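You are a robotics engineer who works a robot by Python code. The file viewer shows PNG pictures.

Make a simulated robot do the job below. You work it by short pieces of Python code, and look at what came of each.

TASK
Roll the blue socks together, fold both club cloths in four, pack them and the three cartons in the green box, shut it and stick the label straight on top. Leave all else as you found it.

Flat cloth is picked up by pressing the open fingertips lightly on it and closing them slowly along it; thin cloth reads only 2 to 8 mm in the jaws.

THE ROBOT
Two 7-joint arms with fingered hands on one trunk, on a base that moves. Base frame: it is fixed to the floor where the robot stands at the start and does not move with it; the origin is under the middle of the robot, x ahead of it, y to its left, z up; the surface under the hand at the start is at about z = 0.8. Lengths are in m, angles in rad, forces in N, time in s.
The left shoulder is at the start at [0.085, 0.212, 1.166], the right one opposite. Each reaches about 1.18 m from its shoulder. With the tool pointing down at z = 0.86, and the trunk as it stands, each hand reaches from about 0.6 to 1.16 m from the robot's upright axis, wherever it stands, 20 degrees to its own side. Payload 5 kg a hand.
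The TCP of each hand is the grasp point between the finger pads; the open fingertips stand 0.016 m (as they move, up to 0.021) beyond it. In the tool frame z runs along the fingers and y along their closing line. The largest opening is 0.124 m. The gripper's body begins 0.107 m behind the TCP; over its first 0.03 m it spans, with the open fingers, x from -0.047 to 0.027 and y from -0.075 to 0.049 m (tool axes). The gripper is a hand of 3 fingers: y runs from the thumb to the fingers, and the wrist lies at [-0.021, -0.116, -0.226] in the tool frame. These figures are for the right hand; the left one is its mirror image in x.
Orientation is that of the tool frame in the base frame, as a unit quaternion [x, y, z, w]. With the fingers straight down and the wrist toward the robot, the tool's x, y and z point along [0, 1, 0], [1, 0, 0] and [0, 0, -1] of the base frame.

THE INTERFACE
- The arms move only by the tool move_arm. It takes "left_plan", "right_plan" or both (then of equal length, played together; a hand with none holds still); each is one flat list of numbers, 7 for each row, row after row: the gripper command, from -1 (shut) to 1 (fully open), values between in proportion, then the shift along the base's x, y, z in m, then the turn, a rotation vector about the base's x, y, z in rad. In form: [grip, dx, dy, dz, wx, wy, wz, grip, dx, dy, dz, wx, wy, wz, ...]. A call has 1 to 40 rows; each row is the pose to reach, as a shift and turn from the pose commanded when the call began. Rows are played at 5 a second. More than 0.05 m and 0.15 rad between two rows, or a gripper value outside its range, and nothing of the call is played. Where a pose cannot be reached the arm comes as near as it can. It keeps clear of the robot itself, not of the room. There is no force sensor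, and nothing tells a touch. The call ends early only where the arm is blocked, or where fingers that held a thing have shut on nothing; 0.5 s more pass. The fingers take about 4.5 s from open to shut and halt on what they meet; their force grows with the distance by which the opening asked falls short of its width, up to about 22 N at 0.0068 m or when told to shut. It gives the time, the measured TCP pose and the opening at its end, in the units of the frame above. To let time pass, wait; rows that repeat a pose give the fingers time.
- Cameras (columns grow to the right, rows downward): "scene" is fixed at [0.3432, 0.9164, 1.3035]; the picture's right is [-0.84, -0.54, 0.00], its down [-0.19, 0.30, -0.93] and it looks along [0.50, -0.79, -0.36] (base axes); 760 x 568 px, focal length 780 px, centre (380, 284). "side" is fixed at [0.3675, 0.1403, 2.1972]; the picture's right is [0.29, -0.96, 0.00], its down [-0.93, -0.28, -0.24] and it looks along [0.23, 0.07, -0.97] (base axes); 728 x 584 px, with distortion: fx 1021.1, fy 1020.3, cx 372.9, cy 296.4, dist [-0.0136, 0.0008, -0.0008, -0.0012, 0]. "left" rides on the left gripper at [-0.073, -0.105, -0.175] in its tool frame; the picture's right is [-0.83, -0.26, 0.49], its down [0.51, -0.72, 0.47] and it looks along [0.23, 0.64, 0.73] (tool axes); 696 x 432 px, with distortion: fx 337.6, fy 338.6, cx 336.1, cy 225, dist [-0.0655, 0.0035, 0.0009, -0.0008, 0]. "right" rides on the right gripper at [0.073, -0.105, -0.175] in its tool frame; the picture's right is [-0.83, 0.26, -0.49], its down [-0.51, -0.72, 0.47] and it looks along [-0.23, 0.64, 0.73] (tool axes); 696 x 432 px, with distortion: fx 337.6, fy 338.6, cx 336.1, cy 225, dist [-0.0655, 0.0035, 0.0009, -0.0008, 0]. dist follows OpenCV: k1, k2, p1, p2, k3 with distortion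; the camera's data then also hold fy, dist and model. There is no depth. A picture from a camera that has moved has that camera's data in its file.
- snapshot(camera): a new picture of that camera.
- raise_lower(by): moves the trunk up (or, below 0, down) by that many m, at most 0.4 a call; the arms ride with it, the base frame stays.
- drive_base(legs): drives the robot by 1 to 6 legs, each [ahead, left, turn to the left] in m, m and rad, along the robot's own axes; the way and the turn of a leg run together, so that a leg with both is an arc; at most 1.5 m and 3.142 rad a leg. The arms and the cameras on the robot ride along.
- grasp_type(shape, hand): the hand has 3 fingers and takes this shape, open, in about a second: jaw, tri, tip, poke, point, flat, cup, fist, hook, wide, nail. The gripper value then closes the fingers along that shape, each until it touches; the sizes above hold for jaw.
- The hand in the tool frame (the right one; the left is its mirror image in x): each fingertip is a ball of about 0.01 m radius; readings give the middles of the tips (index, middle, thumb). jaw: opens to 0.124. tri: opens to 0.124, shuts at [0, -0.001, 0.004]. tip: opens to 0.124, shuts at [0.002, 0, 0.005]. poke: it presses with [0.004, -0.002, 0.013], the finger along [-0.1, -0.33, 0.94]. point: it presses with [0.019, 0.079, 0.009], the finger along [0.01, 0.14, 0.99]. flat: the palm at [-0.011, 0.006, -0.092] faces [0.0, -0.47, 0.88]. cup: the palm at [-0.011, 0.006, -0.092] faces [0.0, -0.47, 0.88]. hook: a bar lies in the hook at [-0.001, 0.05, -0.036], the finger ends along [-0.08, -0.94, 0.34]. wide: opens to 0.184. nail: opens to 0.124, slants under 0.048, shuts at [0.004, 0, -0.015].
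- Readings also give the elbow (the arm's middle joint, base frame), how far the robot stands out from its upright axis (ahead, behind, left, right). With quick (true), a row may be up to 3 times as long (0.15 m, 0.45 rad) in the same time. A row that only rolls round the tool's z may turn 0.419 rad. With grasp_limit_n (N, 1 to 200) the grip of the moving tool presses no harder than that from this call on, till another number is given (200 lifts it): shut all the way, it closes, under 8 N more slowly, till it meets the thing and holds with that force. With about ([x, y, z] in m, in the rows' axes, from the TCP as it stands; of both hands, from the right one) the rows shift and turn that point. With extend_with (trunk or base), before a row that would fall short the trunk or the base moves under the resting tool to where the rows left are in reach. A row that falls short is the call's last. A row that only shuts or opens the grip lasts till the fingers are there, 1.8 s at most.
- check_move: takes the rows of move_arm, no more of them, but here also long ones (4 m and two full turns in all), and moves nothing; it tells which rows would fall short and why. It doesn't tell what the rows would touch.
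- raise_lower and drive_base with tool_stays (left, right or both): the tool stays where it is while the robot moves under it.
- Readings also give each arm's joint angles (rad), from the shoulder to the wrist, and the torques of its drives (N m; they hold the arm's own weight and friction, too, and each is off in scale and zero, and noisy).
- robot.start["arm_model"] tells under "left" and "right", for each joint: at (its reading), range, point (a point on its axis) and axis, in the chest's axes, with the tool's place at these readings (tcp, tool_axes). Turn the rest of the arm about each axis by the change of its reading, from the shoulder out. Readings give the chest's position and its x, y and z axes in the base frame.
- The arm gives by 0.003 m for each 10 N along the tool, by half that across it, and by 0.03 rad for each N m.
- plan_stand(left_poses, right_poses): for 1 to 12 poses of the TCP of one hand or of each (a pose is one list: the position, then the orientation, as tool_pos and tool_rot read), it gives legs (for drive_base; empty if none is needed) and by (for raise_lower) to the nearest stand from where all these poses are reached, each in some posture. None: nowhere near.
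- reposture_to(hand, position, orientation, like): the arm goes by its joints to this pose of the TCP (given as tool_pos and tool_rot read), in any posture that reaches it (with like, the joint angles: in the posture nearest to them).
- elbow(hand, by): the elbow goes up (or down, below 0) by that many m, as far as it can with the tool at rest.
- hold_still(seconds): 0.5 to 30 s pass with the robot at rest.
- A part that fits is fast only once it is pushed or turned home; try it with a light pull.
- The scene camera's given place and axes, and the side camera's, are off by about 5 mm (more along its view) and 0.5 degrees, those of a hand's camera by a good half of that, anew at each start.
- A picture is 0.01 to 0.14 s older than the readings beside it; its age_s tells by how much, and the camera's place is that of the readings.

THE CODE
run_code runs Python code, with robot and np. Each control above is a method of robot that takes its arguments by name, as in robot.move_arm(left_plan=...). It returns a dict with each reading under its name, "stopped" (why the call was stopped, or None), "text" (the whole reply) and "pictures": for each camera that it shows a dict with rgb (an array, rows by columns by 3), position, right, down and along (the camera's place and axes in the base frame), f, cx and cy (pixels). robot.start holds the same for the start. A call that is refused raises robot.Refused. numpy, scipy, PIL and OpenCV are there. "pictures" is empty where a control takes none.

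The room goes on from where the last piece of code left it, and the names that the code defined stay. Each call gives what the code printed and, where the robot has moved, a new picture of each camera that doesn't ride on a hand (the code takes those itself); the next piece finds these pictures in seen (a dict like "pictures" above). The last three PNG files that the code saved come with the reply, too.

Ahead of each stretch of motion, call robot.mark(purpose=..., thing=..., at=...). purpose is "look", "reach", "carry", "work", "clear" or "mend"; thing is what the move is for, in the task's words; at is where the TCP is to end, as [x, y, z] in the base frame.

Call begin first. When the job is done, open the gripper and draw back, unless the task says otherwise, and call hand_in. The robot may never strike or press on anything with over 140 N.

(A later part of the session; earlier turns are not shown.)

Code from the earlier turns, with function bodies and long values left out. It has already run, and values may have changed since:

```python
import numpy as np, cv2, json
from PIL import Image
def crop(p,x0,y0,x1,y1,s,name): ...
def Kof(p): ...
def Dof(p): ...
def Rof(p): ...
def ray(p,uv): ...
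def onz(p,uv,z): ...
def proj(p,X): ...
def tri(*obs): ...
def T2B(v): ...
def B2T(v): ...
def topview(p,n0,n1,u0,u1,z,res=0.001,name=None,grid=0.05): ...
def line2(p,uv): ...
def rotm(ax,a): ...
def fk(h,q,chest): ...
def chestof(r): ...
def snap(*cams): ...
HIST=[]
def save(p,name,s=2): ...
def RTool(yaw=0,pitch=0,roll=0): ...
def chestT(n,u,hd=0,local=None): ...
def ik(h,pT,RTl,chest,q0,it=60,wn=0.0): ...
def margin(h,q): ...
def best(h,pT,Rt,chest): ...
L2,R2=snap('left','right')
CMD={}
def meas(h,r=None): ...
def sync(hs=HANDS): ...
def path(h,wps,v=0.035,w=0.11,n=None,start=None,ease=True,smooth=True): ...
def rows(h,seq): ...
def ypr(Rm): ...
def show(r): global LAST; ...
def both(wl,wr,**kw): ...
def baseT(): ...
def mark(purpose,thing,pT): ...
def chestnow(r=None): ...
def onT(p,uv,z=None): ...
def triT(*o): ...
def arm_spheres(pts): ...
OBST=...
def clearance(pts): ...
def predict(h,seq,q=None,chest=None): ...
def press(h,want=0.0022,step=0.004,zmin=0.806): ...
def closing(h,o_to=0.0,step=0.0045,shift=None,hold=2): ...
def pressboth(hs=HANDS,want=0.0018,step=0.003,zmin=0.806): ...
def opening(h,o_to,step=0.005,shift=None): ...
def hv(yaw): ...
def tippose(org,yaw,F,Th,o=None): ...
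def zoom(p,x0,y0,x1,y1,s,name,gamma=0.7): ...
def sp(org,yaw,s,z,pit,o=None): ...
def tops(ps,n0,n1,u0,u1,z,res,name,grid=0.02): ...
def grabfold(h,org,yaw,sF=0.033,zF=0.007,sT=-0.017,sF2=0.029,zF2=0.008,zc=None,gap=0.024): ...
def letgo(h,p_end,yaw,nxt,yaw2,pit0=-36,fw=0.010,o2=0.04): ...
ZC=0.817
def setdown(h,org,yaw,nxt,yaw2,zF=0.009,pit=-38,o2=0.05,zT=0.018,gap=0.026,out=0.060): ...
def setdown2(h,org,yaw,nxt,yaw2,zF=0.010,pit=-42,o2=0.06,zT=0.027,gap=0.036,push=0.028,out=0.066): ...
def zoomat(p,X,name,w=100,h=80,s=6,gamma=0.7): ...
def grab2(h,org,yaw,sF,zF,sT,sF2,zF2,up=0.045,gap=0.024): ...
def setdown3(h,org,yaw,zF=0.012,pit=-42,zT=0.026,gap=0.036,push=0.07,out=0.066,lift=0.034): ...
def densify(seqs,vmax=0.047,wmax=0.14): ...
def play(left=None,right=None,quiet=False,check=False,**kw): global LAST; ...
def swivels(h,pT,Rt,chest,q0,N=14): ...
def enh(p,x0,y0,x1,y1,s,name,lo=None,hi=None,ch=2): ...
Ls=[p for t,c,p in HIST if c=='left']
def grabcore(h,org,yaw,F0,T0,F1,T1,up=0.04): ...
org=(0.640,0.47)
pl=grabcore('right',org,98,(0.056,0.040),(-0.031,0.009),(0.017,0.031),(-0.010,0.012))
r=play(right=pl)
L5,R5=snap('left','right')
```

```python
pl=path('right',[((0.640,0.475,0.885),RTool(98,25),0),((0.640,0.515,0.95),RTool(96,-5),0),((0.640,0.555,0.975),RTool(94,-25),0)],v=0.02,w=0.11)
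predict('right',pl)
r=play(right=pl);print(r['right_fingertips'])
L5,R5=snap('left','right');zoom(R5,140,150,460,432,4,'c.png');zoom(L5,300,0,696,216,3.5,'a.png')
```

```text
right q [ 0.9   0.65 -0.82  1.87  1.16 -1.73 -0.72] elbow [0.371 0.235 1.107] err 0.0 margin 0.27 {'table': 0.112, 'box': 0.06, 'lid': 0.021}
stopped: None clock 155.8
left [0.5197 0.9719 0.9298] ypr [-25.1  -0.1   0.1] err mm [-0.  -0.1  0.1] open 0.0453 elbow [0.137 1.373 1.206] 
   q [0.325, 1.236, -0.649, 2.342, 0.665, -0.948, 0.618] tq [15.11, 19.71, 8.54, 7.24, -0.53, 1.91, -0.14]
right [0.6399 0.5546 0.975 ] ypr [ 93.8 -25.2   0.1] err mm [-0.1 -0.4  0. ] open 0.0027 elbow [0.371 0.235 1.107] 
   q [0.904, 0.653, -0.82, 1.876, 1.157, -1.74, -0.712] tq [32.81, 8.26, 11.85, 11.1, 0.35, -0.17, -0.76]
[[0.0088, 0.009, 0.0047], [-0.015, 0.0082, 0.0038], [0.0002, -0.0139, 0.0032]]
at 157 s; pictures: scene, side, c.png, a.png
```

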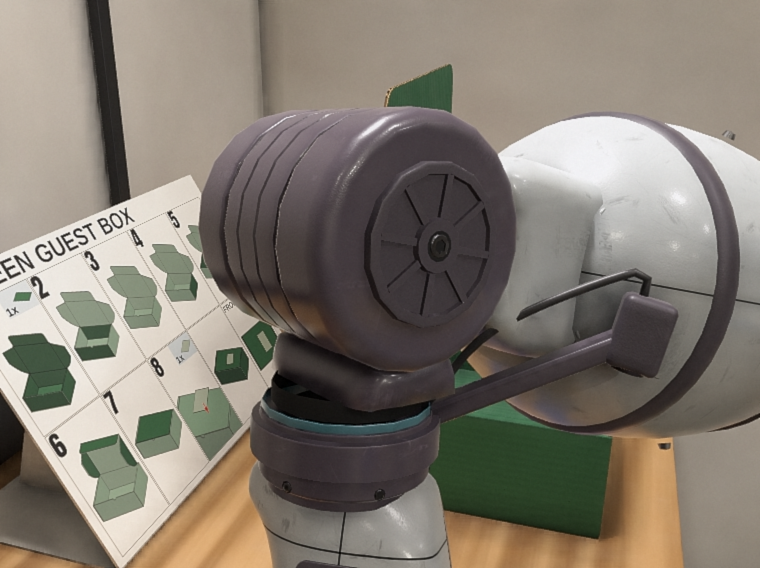

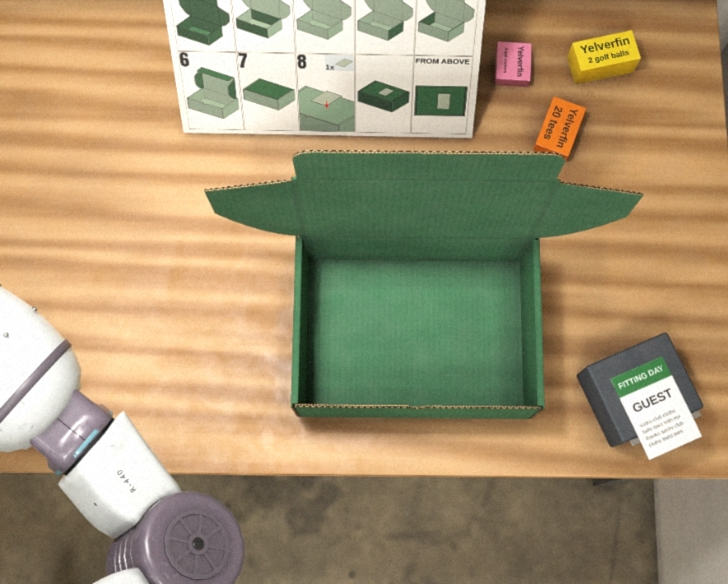

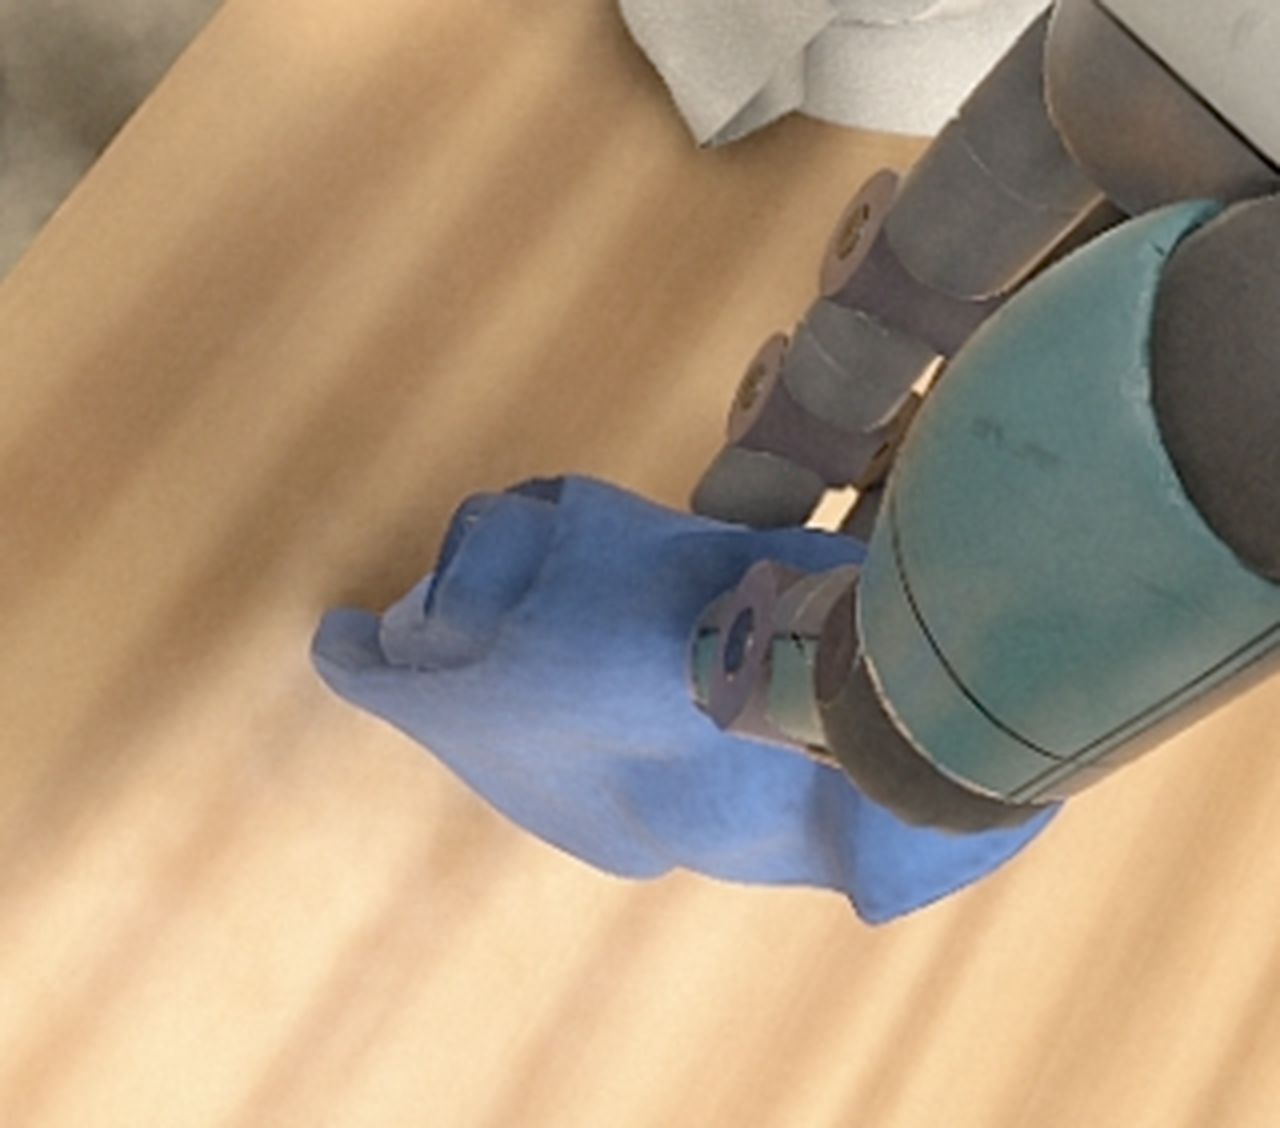

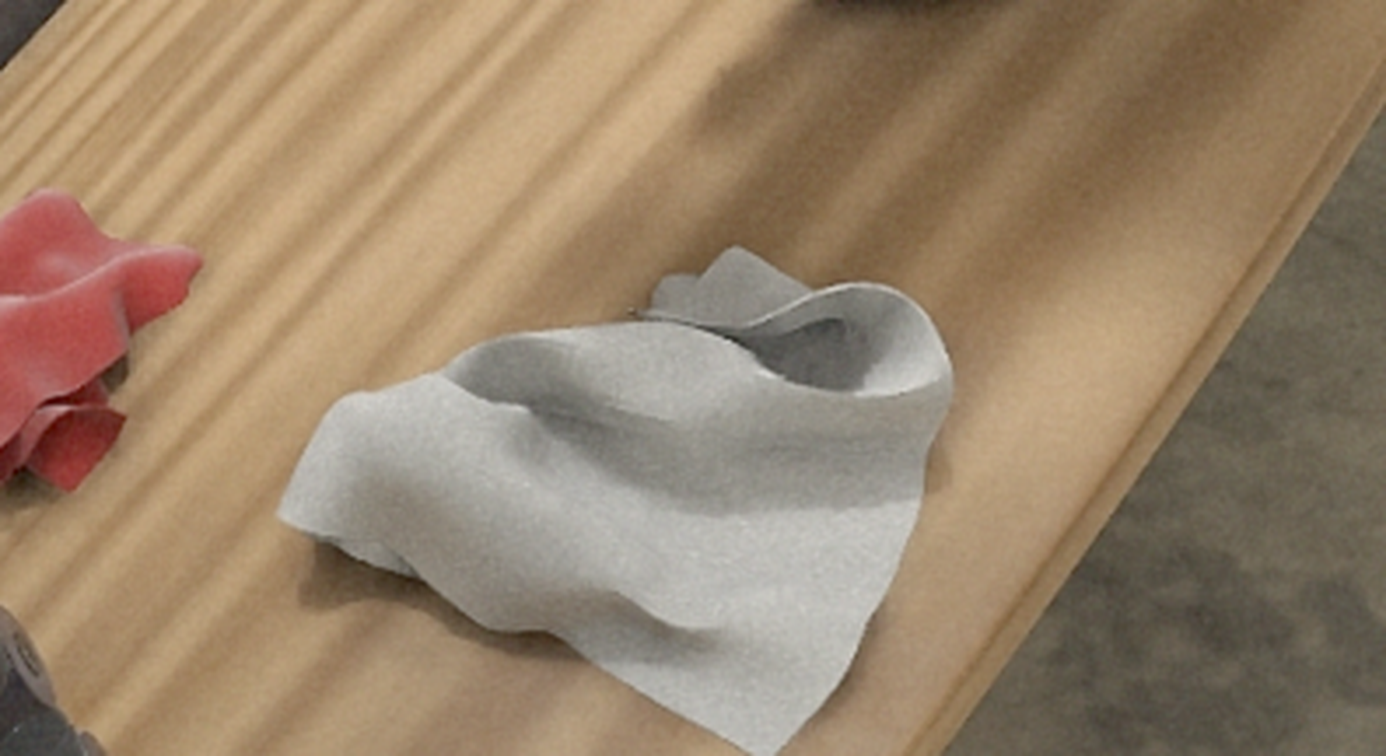

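```python
pL=path('left',[((0.545,0.80,0.935),RTool(-48,12),None)],v=0.035)
predict('left',pL);play(left=pL,check=True)
mark('look','blue socks',(0.545,0.80,0.935))
r=play(left=pL)
L5=snap('left');zoom(L5,300,0,696,260,3.5,'a.png')
```

```text
left q [ 0.49  0.94 -0.82  2.29  0.69 -0.86  0.26] elbow [0.205 1.298 1.098] err 0.0 margin 0.17 {}
every row is in reach
left fingertips at the last pose, as now bent (base frame): [[0.323, 0.896, 0.937], [0.336, 0.915, 0.937], [0.272, 0.937, 0.924]]
stopped: None clock 160.0
left [0.545  0.7996 0.9353] ypr [-48.3  12.    0.2] err mm [ 0.  -0.4  0.3] open 0.0453 elbow [0.204 1.298 1.096] 
   q [0.489, 0.934, -0.813, 2.286, 0.693, -0.864, 0.25] tq [18.96, 13.91, 7.31, 8.84, -0.01, 2.35, 0.02]
right [0.6399 0.5546 0.9751] ypr [ 93.9 -25.1   0.1] err mm [-0.1 -0.4  0.1] open 0.0027 elbow [0.371 0.235 1.107] 
   q [0.904, 0.654, -0.82, 1.874, 1.157, -1.738, -0.714] tq [32.73, 8.0, 11.94, 11.26, 0.32, -0.07, -0.78]
at 160 s; pictures: scene, side, a.png
```

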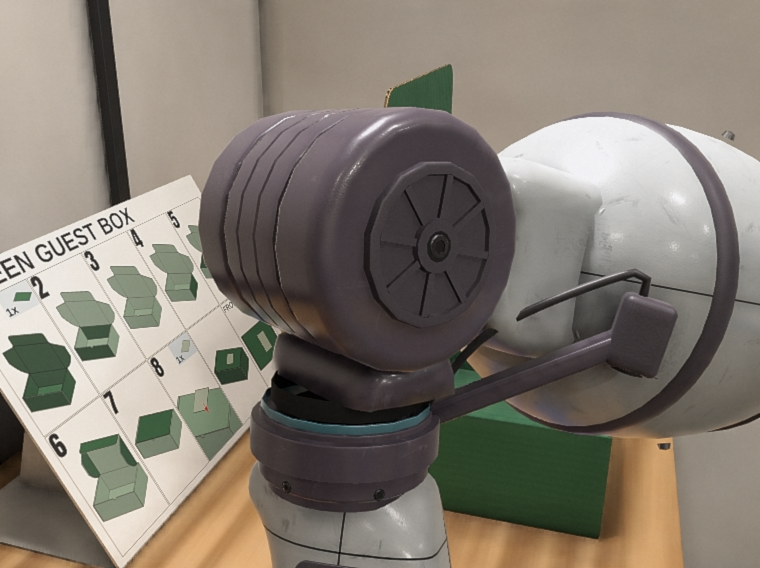

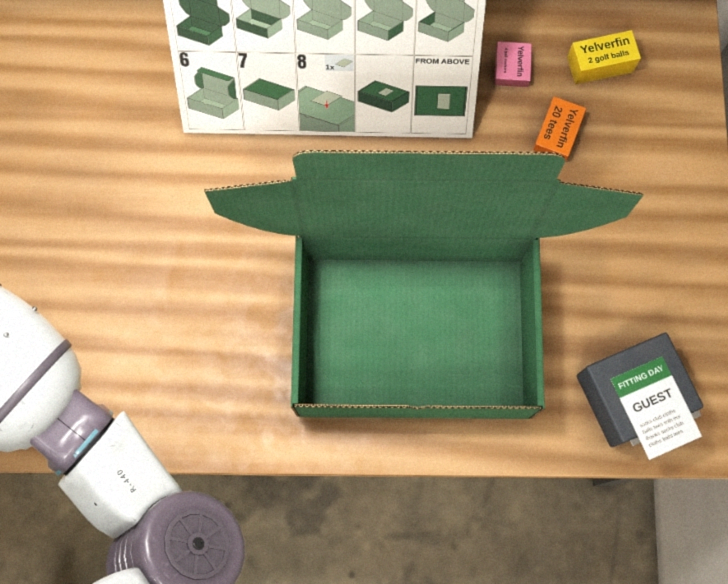

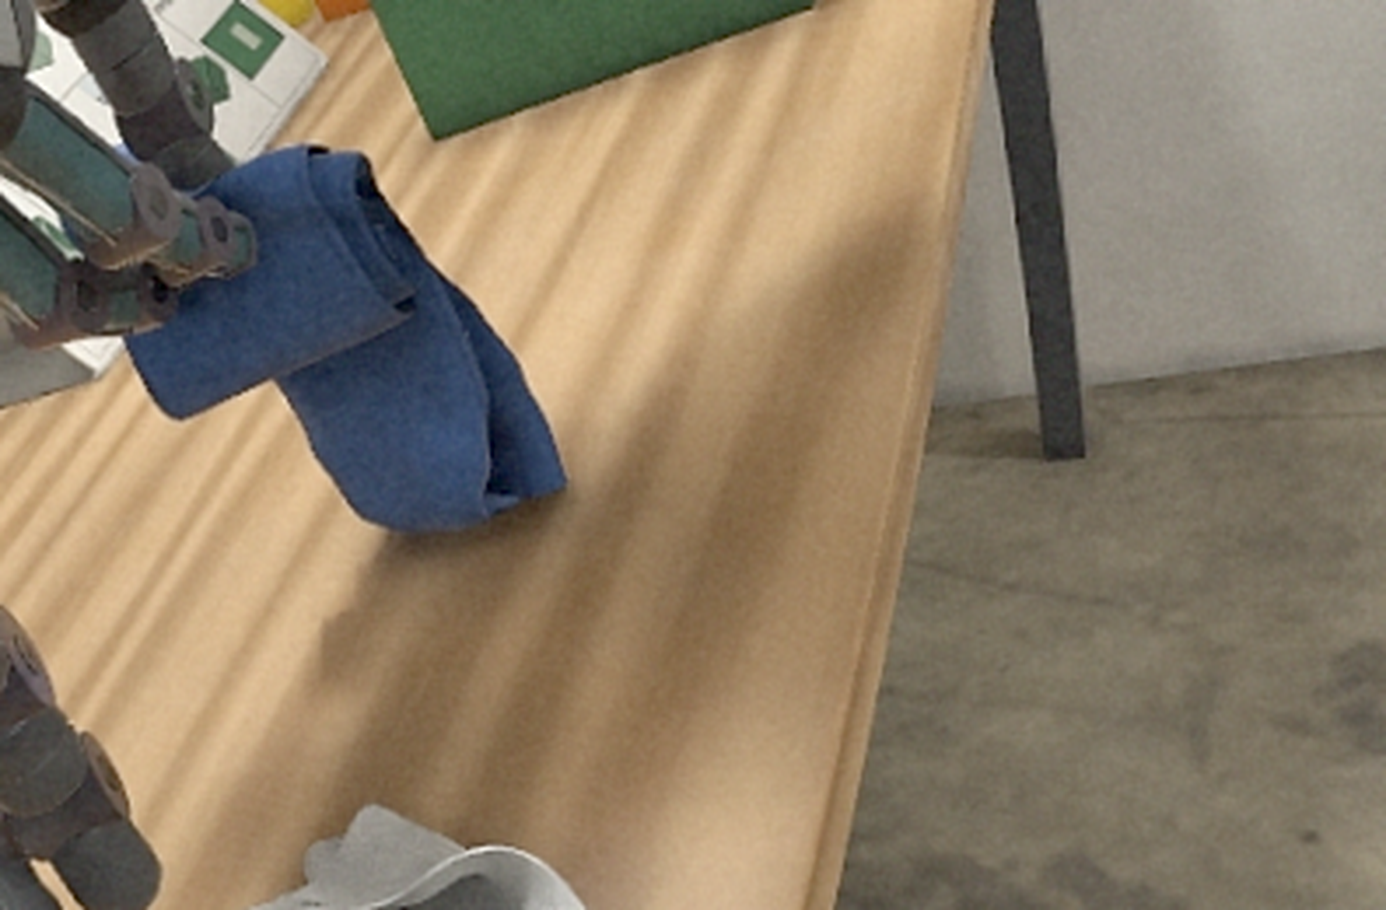

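```python
for uv in [(461.7,139),(412,151),(438,148)]:
    print([np.round(onT(L5,uv,z),3) for z in (0.802,0.82,0.84)])
for uv in [(351,119),(418,87)]:
    print([np.round(onT(L5,uv,z),3) for z in (0.90,0.92,0.94)])
mark('work','blue socks',(0.645,0.47,0.86))
pl=path('right',[((0.650,0.595,0.985),RTool(92,-5),0),((0.650,0.580,0.958),RTool(92,-8),0),((0.650,0.535,0.925),RTool(92,-18),0),((0.650,0.492,0.895),RTool(92,-32),0)],v=0.016,w=0.10)
predict('right',pl)
r=play(right=pl);print(r['right_fingertips'])
L5,R5=snap('left','right');zoom(R5,140,100,460,432,3.5,'c.png');zoom(L5,300,0,560,200,5,'a.png')
```

```text
[array([0.591, 0.496, 0.802]), array([0.579, 0.519, 0.82 ]), array([0.565, 0.545, 0.84 ])]
[array([0.665, 0.507, 0.802]), array([0.648, 0.53 , 0.82 ]), array([0.629, 0.554, 0.84 ])]
[array([0.622, 0.509, 0.802]), array([0.608, 0.531, 0.82 ]), array([0.592, 0.555, 0.84 ])]
[array([0.698, 0.544, 0.9  ]), array([0.666, 0.578, 0.92 ]), array([0.633, 0.612, 0.94 ])]
[array([0.609, 0.51 , 0.9  ]), array([0.586, 0.547, 0.92 ]), array([0.563, 0.585, 0.94 ])]
right q [ 0.84  0.7  -0.87  1.78  1.02 -1.67 -0.8 ] elbow [0.344 0.219 1.096] err 0.0002 margin 0.29 {}
stopped: None clock 164.0
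left [0.5451 0.7995 0.9352] ypr [-48.2  12.1   0.1] err mm [ 0.1 -0.5  0.2] open 0.0453 elbow [0.204 1.298 1.096] 
   q [0.487, 0.934, -0.812, 2.286, 0.693, -0.862, 0.251] tq [18.9, 13.11, 6.01, 8.97, -0.01, 2.2, -0.14]
right [0.6499 0.4922 0.895 ] ypr [ 92.  -32.   -0.2] err mm [-0.1  0.2  0. ] open 0.0027 elbow [0.344 0.219 1.096] 
   q [0.838, 0.702, -0.869, 1.787, 1.025, -1.67, -0.794] tq [31.77, 11.37, 11.81, 12.08, 0.05, -0.42, -0.71]
[[0.0088, 0.009, 0.0047], [-0.0162, 0.0086, 0.004], [0.0002, -0.0139, 0.0032]]
at 164 s; pictures: scene, side, c.png, a.png
```

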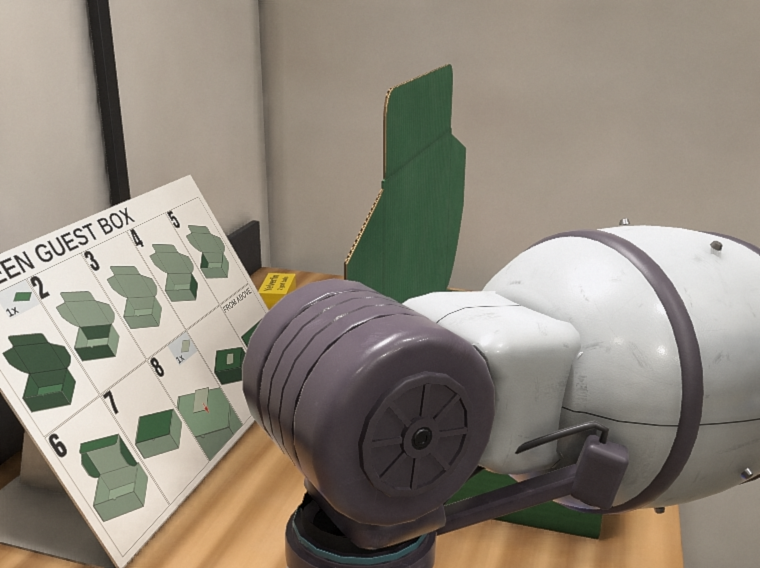

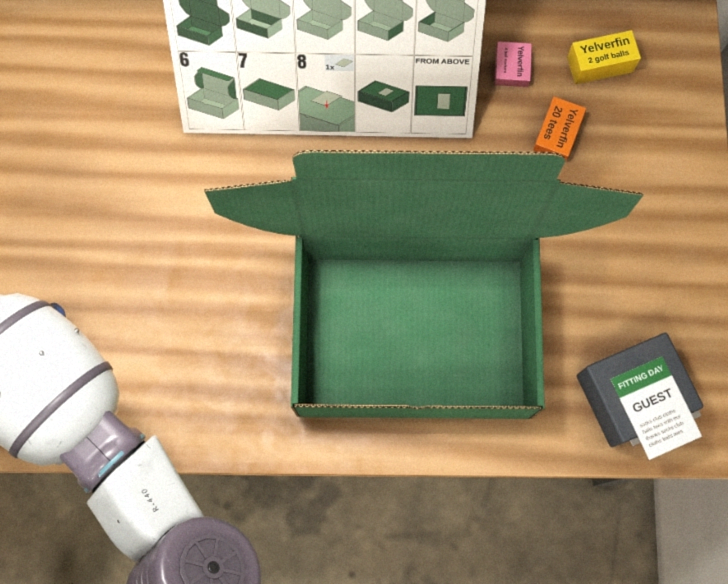

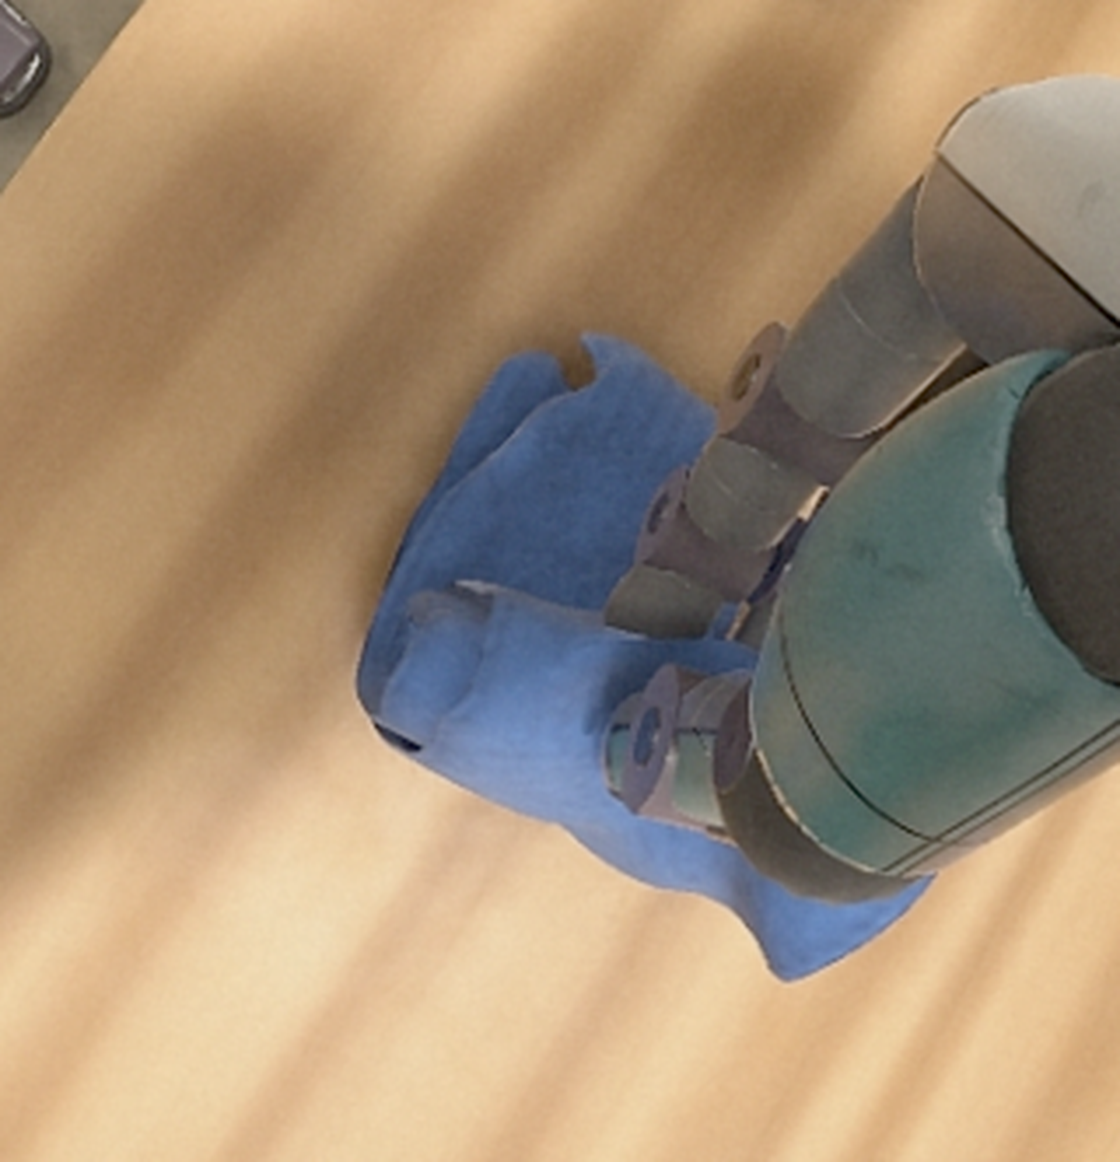

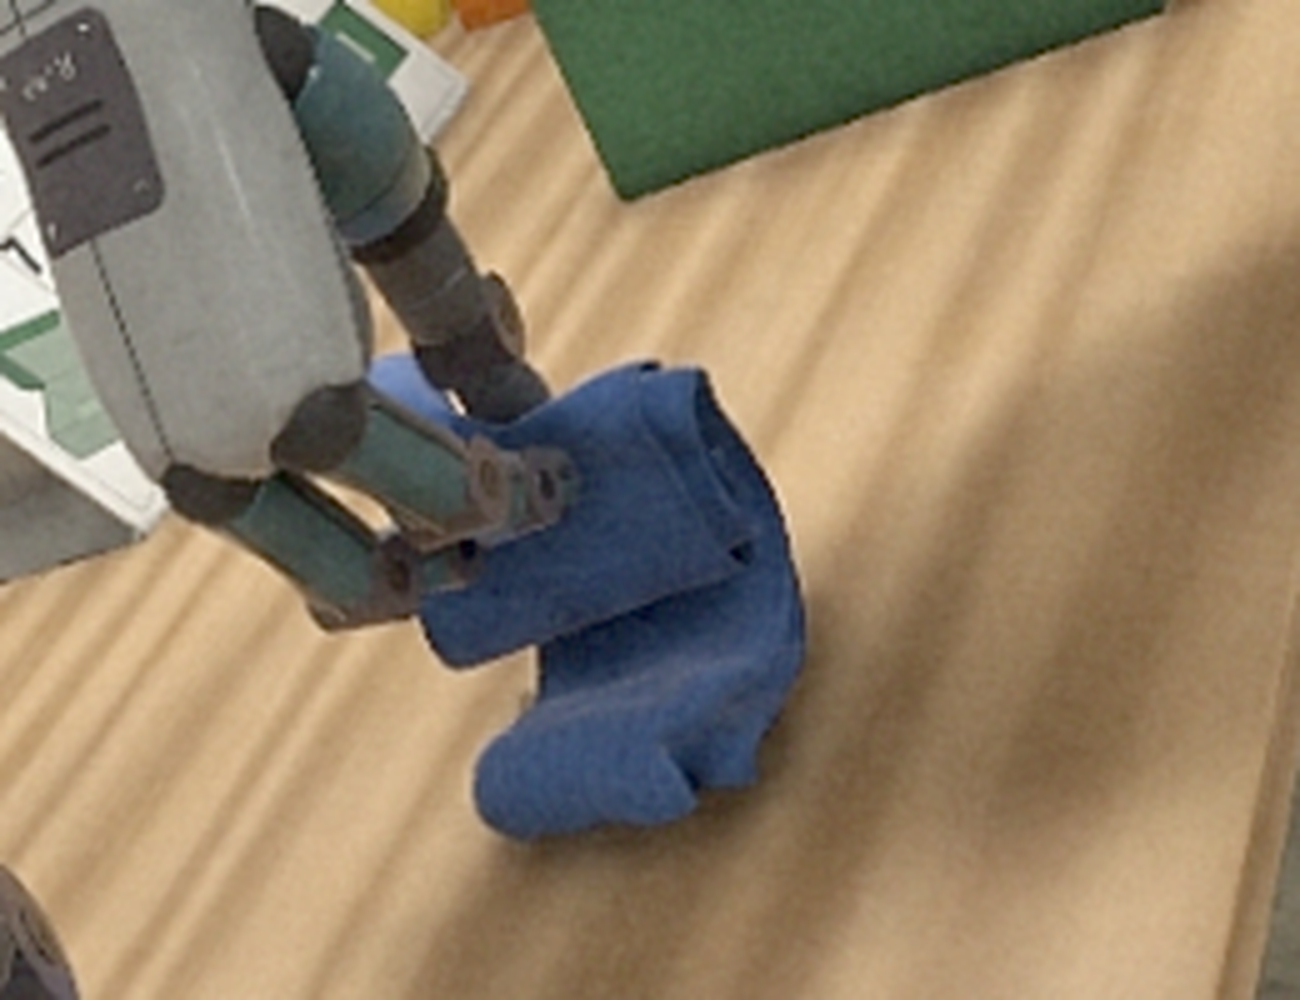

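```python
def release_fwd(h,o_to=0.06,fw=0.04):
    p,Rm,_=CMD[h];yv=Rm[:,1];f_=np.array([yv[0],yv[1],0]);f_/=np.linalg.norm(f_);pl=[]
    n=int(np.ceil((o_to-0.012)/0.0055))
    for f in np.linspace(0,1,n+1)[1:]:
        o=0.012+(o_to-0.012)*f
        pl.append((p-yv*(o-0.010)/2+f_*fw*f**2,Rm,o))
    return pl
pl=path('right',[((0.648,0.486,0.874),RTool(92,-50),0),((0.648,0.492,0.856),RTool(92,-57),0),((0.648,0.502,0.843),RTool(92,-55),0)],v=0.010,w=0.10)
predict('right',pl);
r=play(right=pl)
L5,R5=snap('left','right');zoom(L5,300,0,560,200,5,'a.png')
pl=release_fwd('right')
pl+=path('right',[(pl[-1][0]+[0,0.012,0.022],RTool(92,-48),0.07),((0.648,0.515,0.91),RTool(92,-15),0.075),((0.648,0.49,0.905),RTool(92,15),0.075)],v=0.016,start=pl[-1])
predict('right',pl)
r=play(right=pl)
L5,R5=snap('left','right');zoom(R5,140,100,460,432,3.5,'c.png');zoom(L5,300,0,560,200,5,'b.png')
```

```text
right q [ 0.9   0.56 -1.12  1.67  0.71 -1.84 -0.69] elbow [0.383 0.279 1.081] err 0.0001 margin 0.15 {}
stopped: None clock 166.4
left [0.545  0.7996 0.9351] ypr [-48.2  12.1   0.1] err mm [ 0.  -0.4  0.1] open 0.0453 elbow [0.204 1.298 1.096] 
   q [0.487, 0.934, -0.812, 2.286, 0.693, -0.862, 0.251] tq [19.41, 13.49, 7.09, 8.37, -0.05, 2.21, -0.24]
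right [0.6476 0.5023 0.8429] ypr [ 92.1 -54.9  -0.1] err mm [-0.4  0.3 -0.1] open 0.0027 elbow [0.382 0.279 1.08 ] 
   q [0.901, 0.56, -1.112, 1.669, 0.71, -1.836, -0.691] tq [32.98, 5.32, 10.83, 12.58, -0.34, -0.79, -0.91]
right q [ 0.55  0.75 -0.44  1.63  1.7  -1.4  -1.26] elbow [0.254 0.189 1.059] err 0.0003 margin 0.12 {'lid': 0.068}
stopped: None clock 173.0
left [0.5451 0.7996 0.9353] ypr [-48.2  12.1   0.1] err mm [ 0.1 -0.4  0.3] open 0.0453 elbow [0.204 1.298 1.097] 
   q [0.485, 0.934, -0.812, 2.285, 0.693, -0.86, 0.251] tq [20.19, 12.77, 6.57, 8.82, -0.12, 2.16, -0.18]
right [0.6481 0.49   0.9053] ypr [92.  14.9  0.1] err mm [0.1 0.  0.3] open 0.072 elbow [0.257 0.175 1.077] 
   q [0.585, 0.801, -0.522, 1.625, 1.749, -1.342, -1.271] tq [27.54, 19.06, 11.39, 12.82, 1.41, -0.17, -0.61]
at 173 s; pictures: scene, side, a.png, c.png, b.png
```

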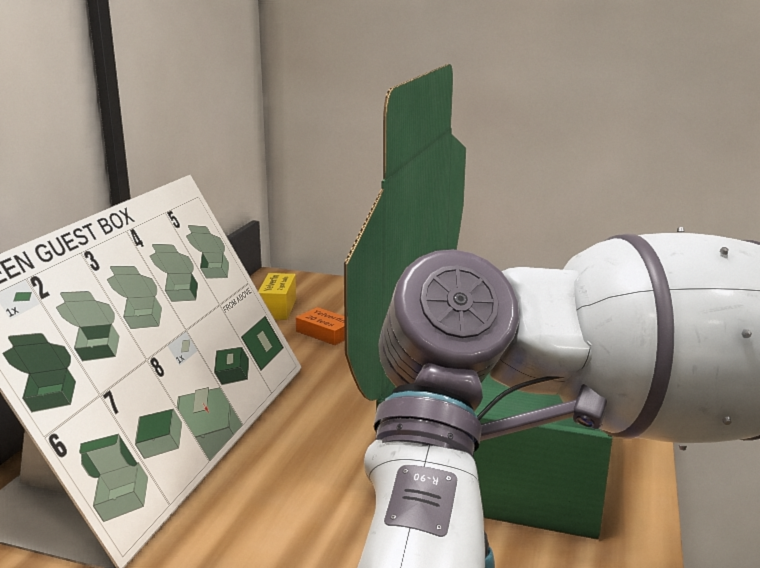

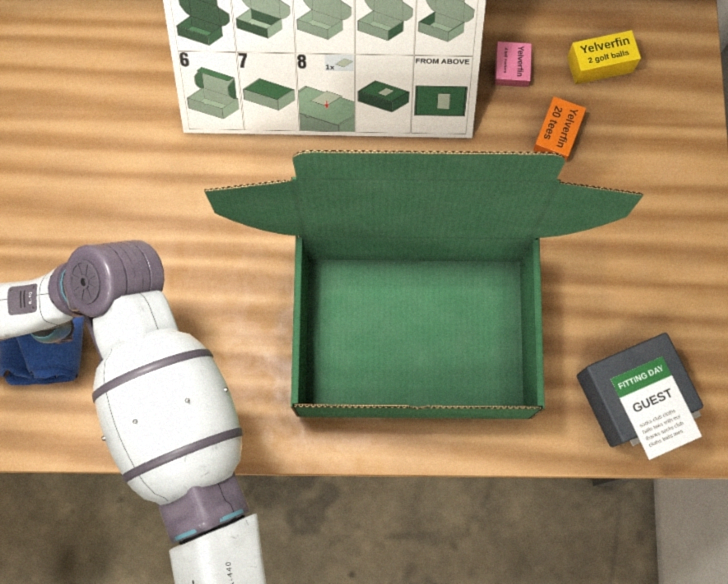

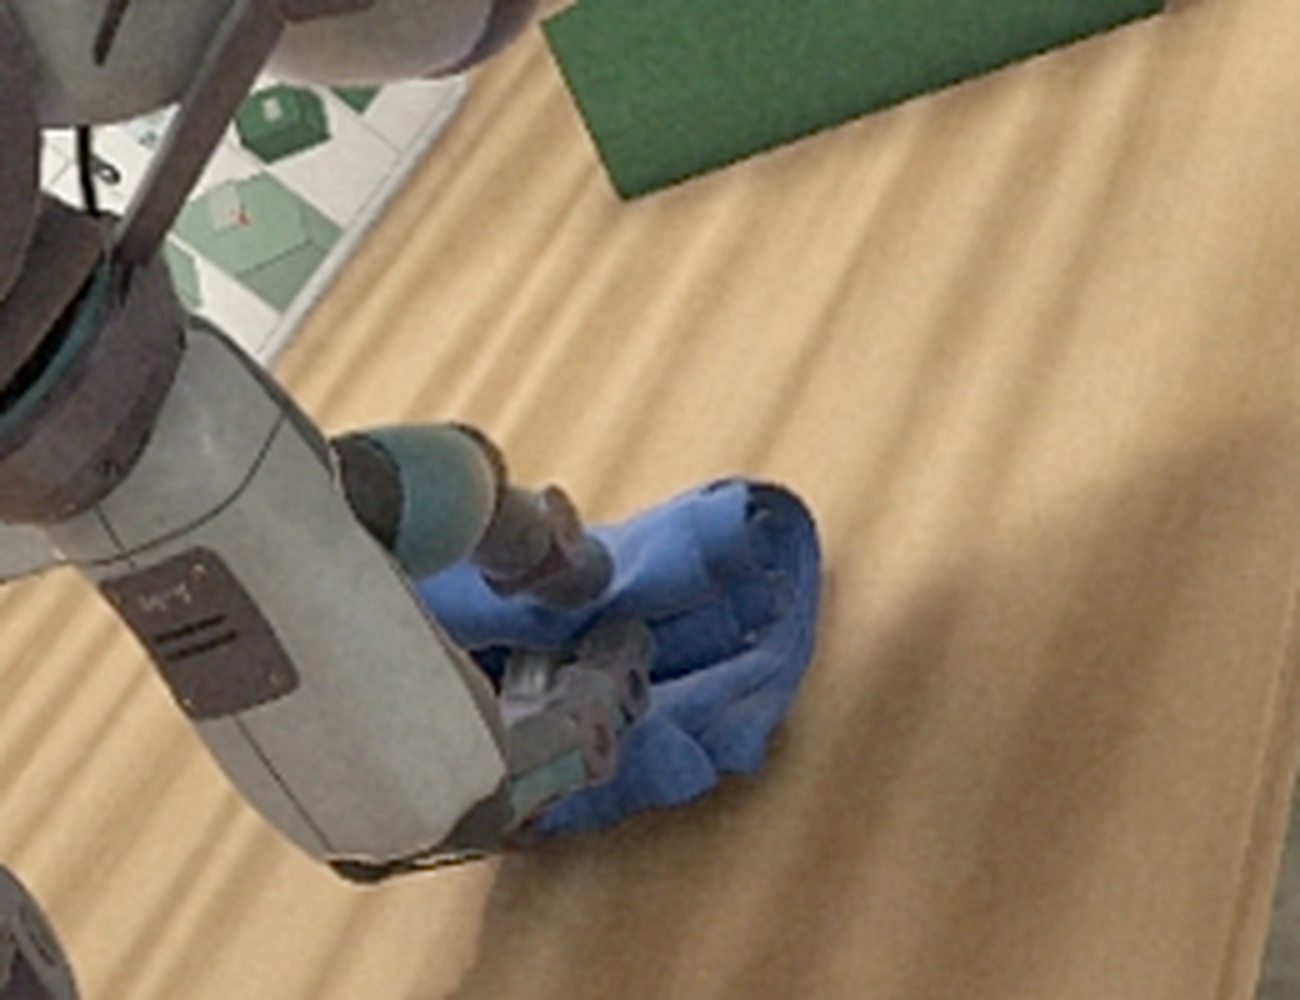

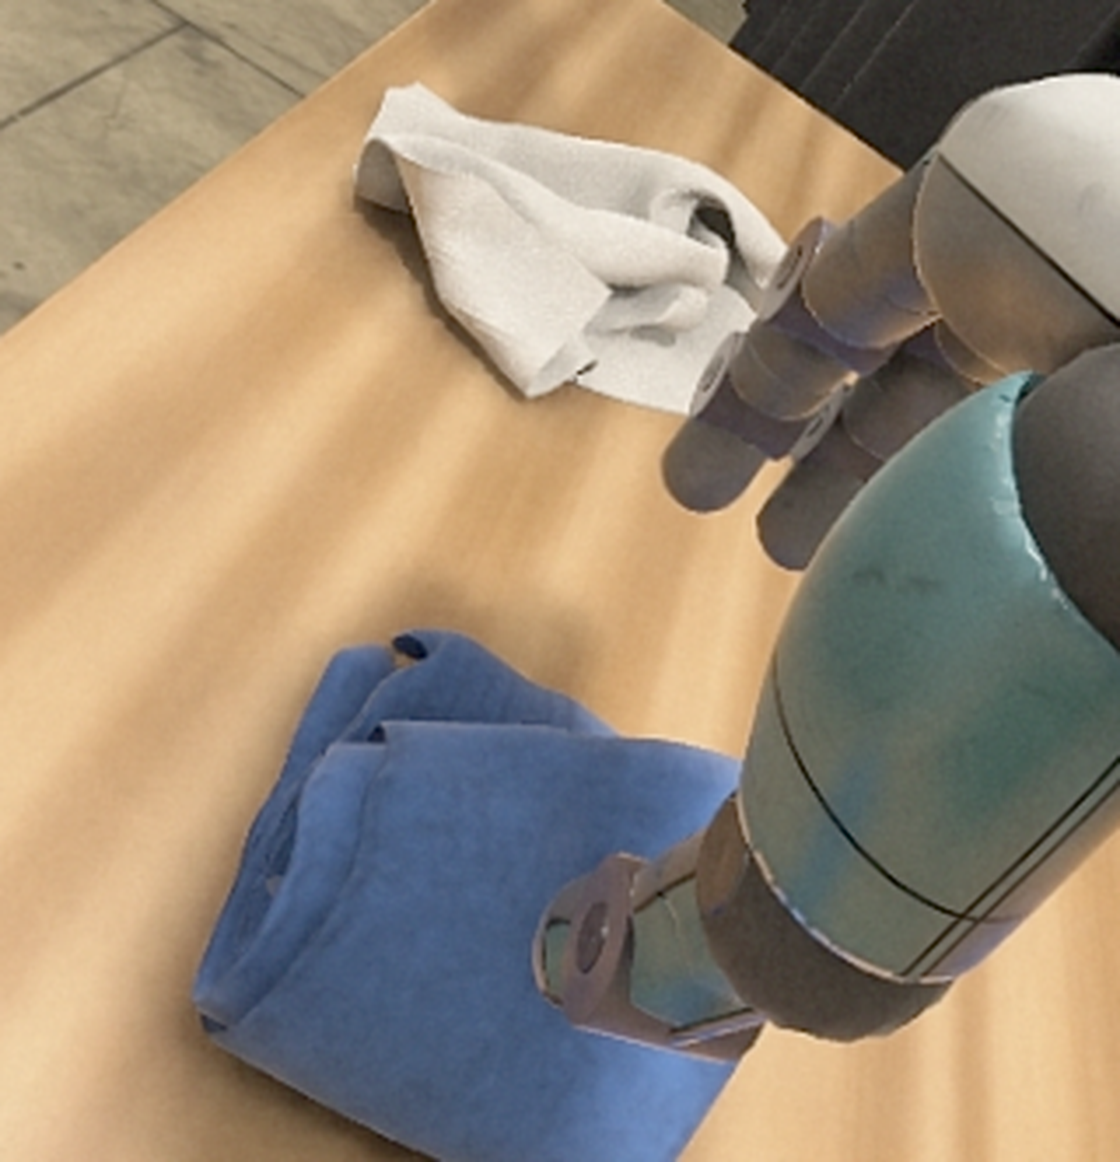

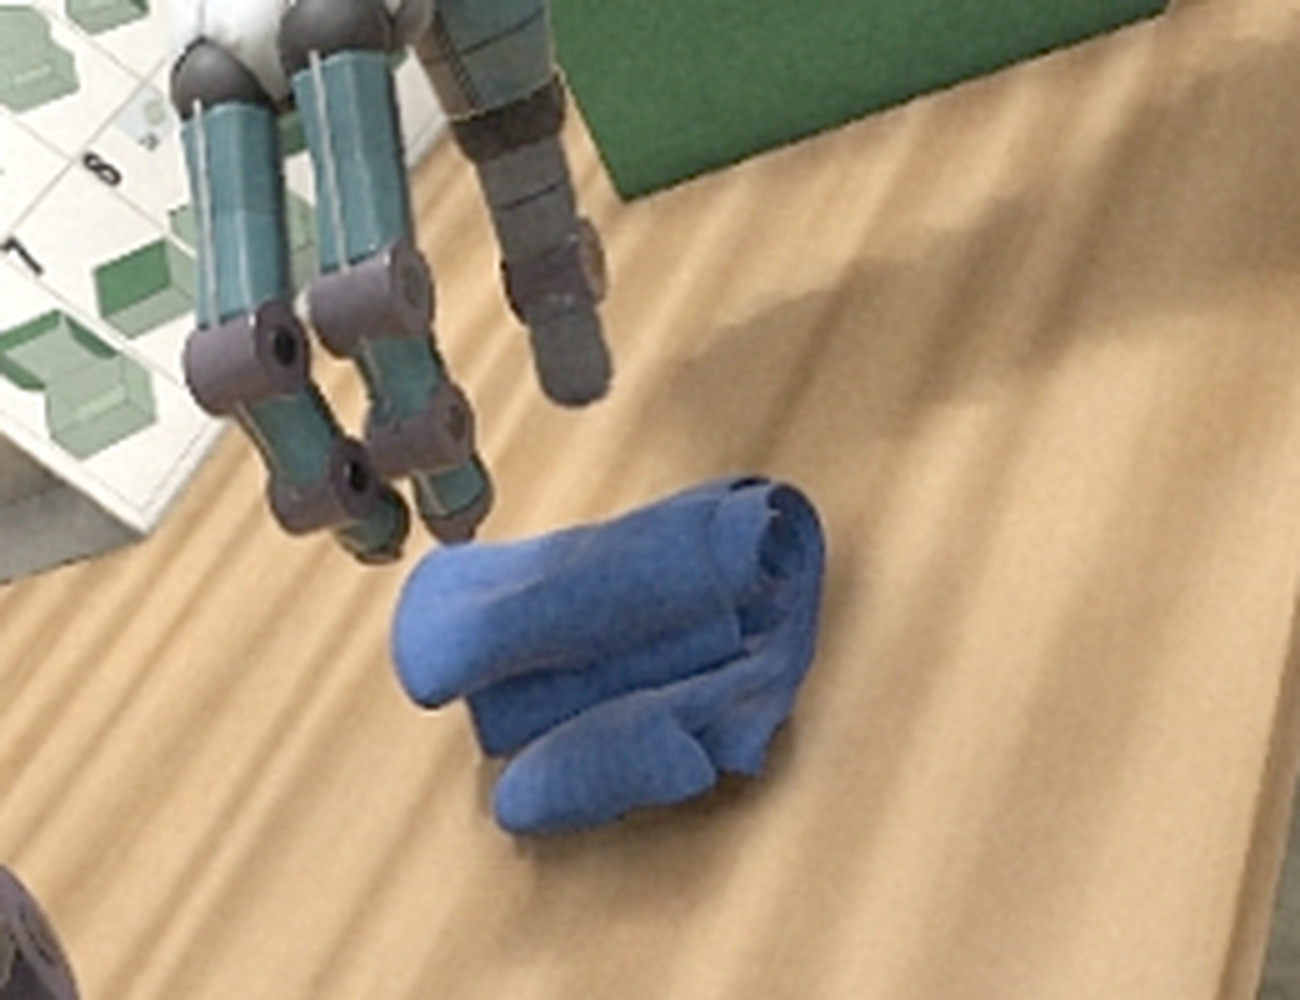

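```python
tops([L5,R5,seen['side']],0.54,0.78,0.37,0.61,0.83,0.0004,'a.png')
enh(L5,370,85,480,175,11,'b.png')
print(triT((L5,(300+825/5,540/5)),(R5,(140+195/3.5,100+1000/3.5))))
print(triT((L5,(300+755/5,772/5)),(R5,(140+335/3.5,100+655/3.5))))
print(triT((L5,(300+715/5,520/5)),(R5,(140+383/3.5,100+730/3.5))))
```

```text
(array([0.6001, 0.4425, 0.8142]), [0.0023, 0.0023])
(array([0.5941, 0.5333, 0.8094]), [0.0004, 0.0004])
(array([0.6046, 0.4852, 0.8552]), [0.0021, 0.0021])
at 173 s; pictures: _t.png, a.png, b.png
```

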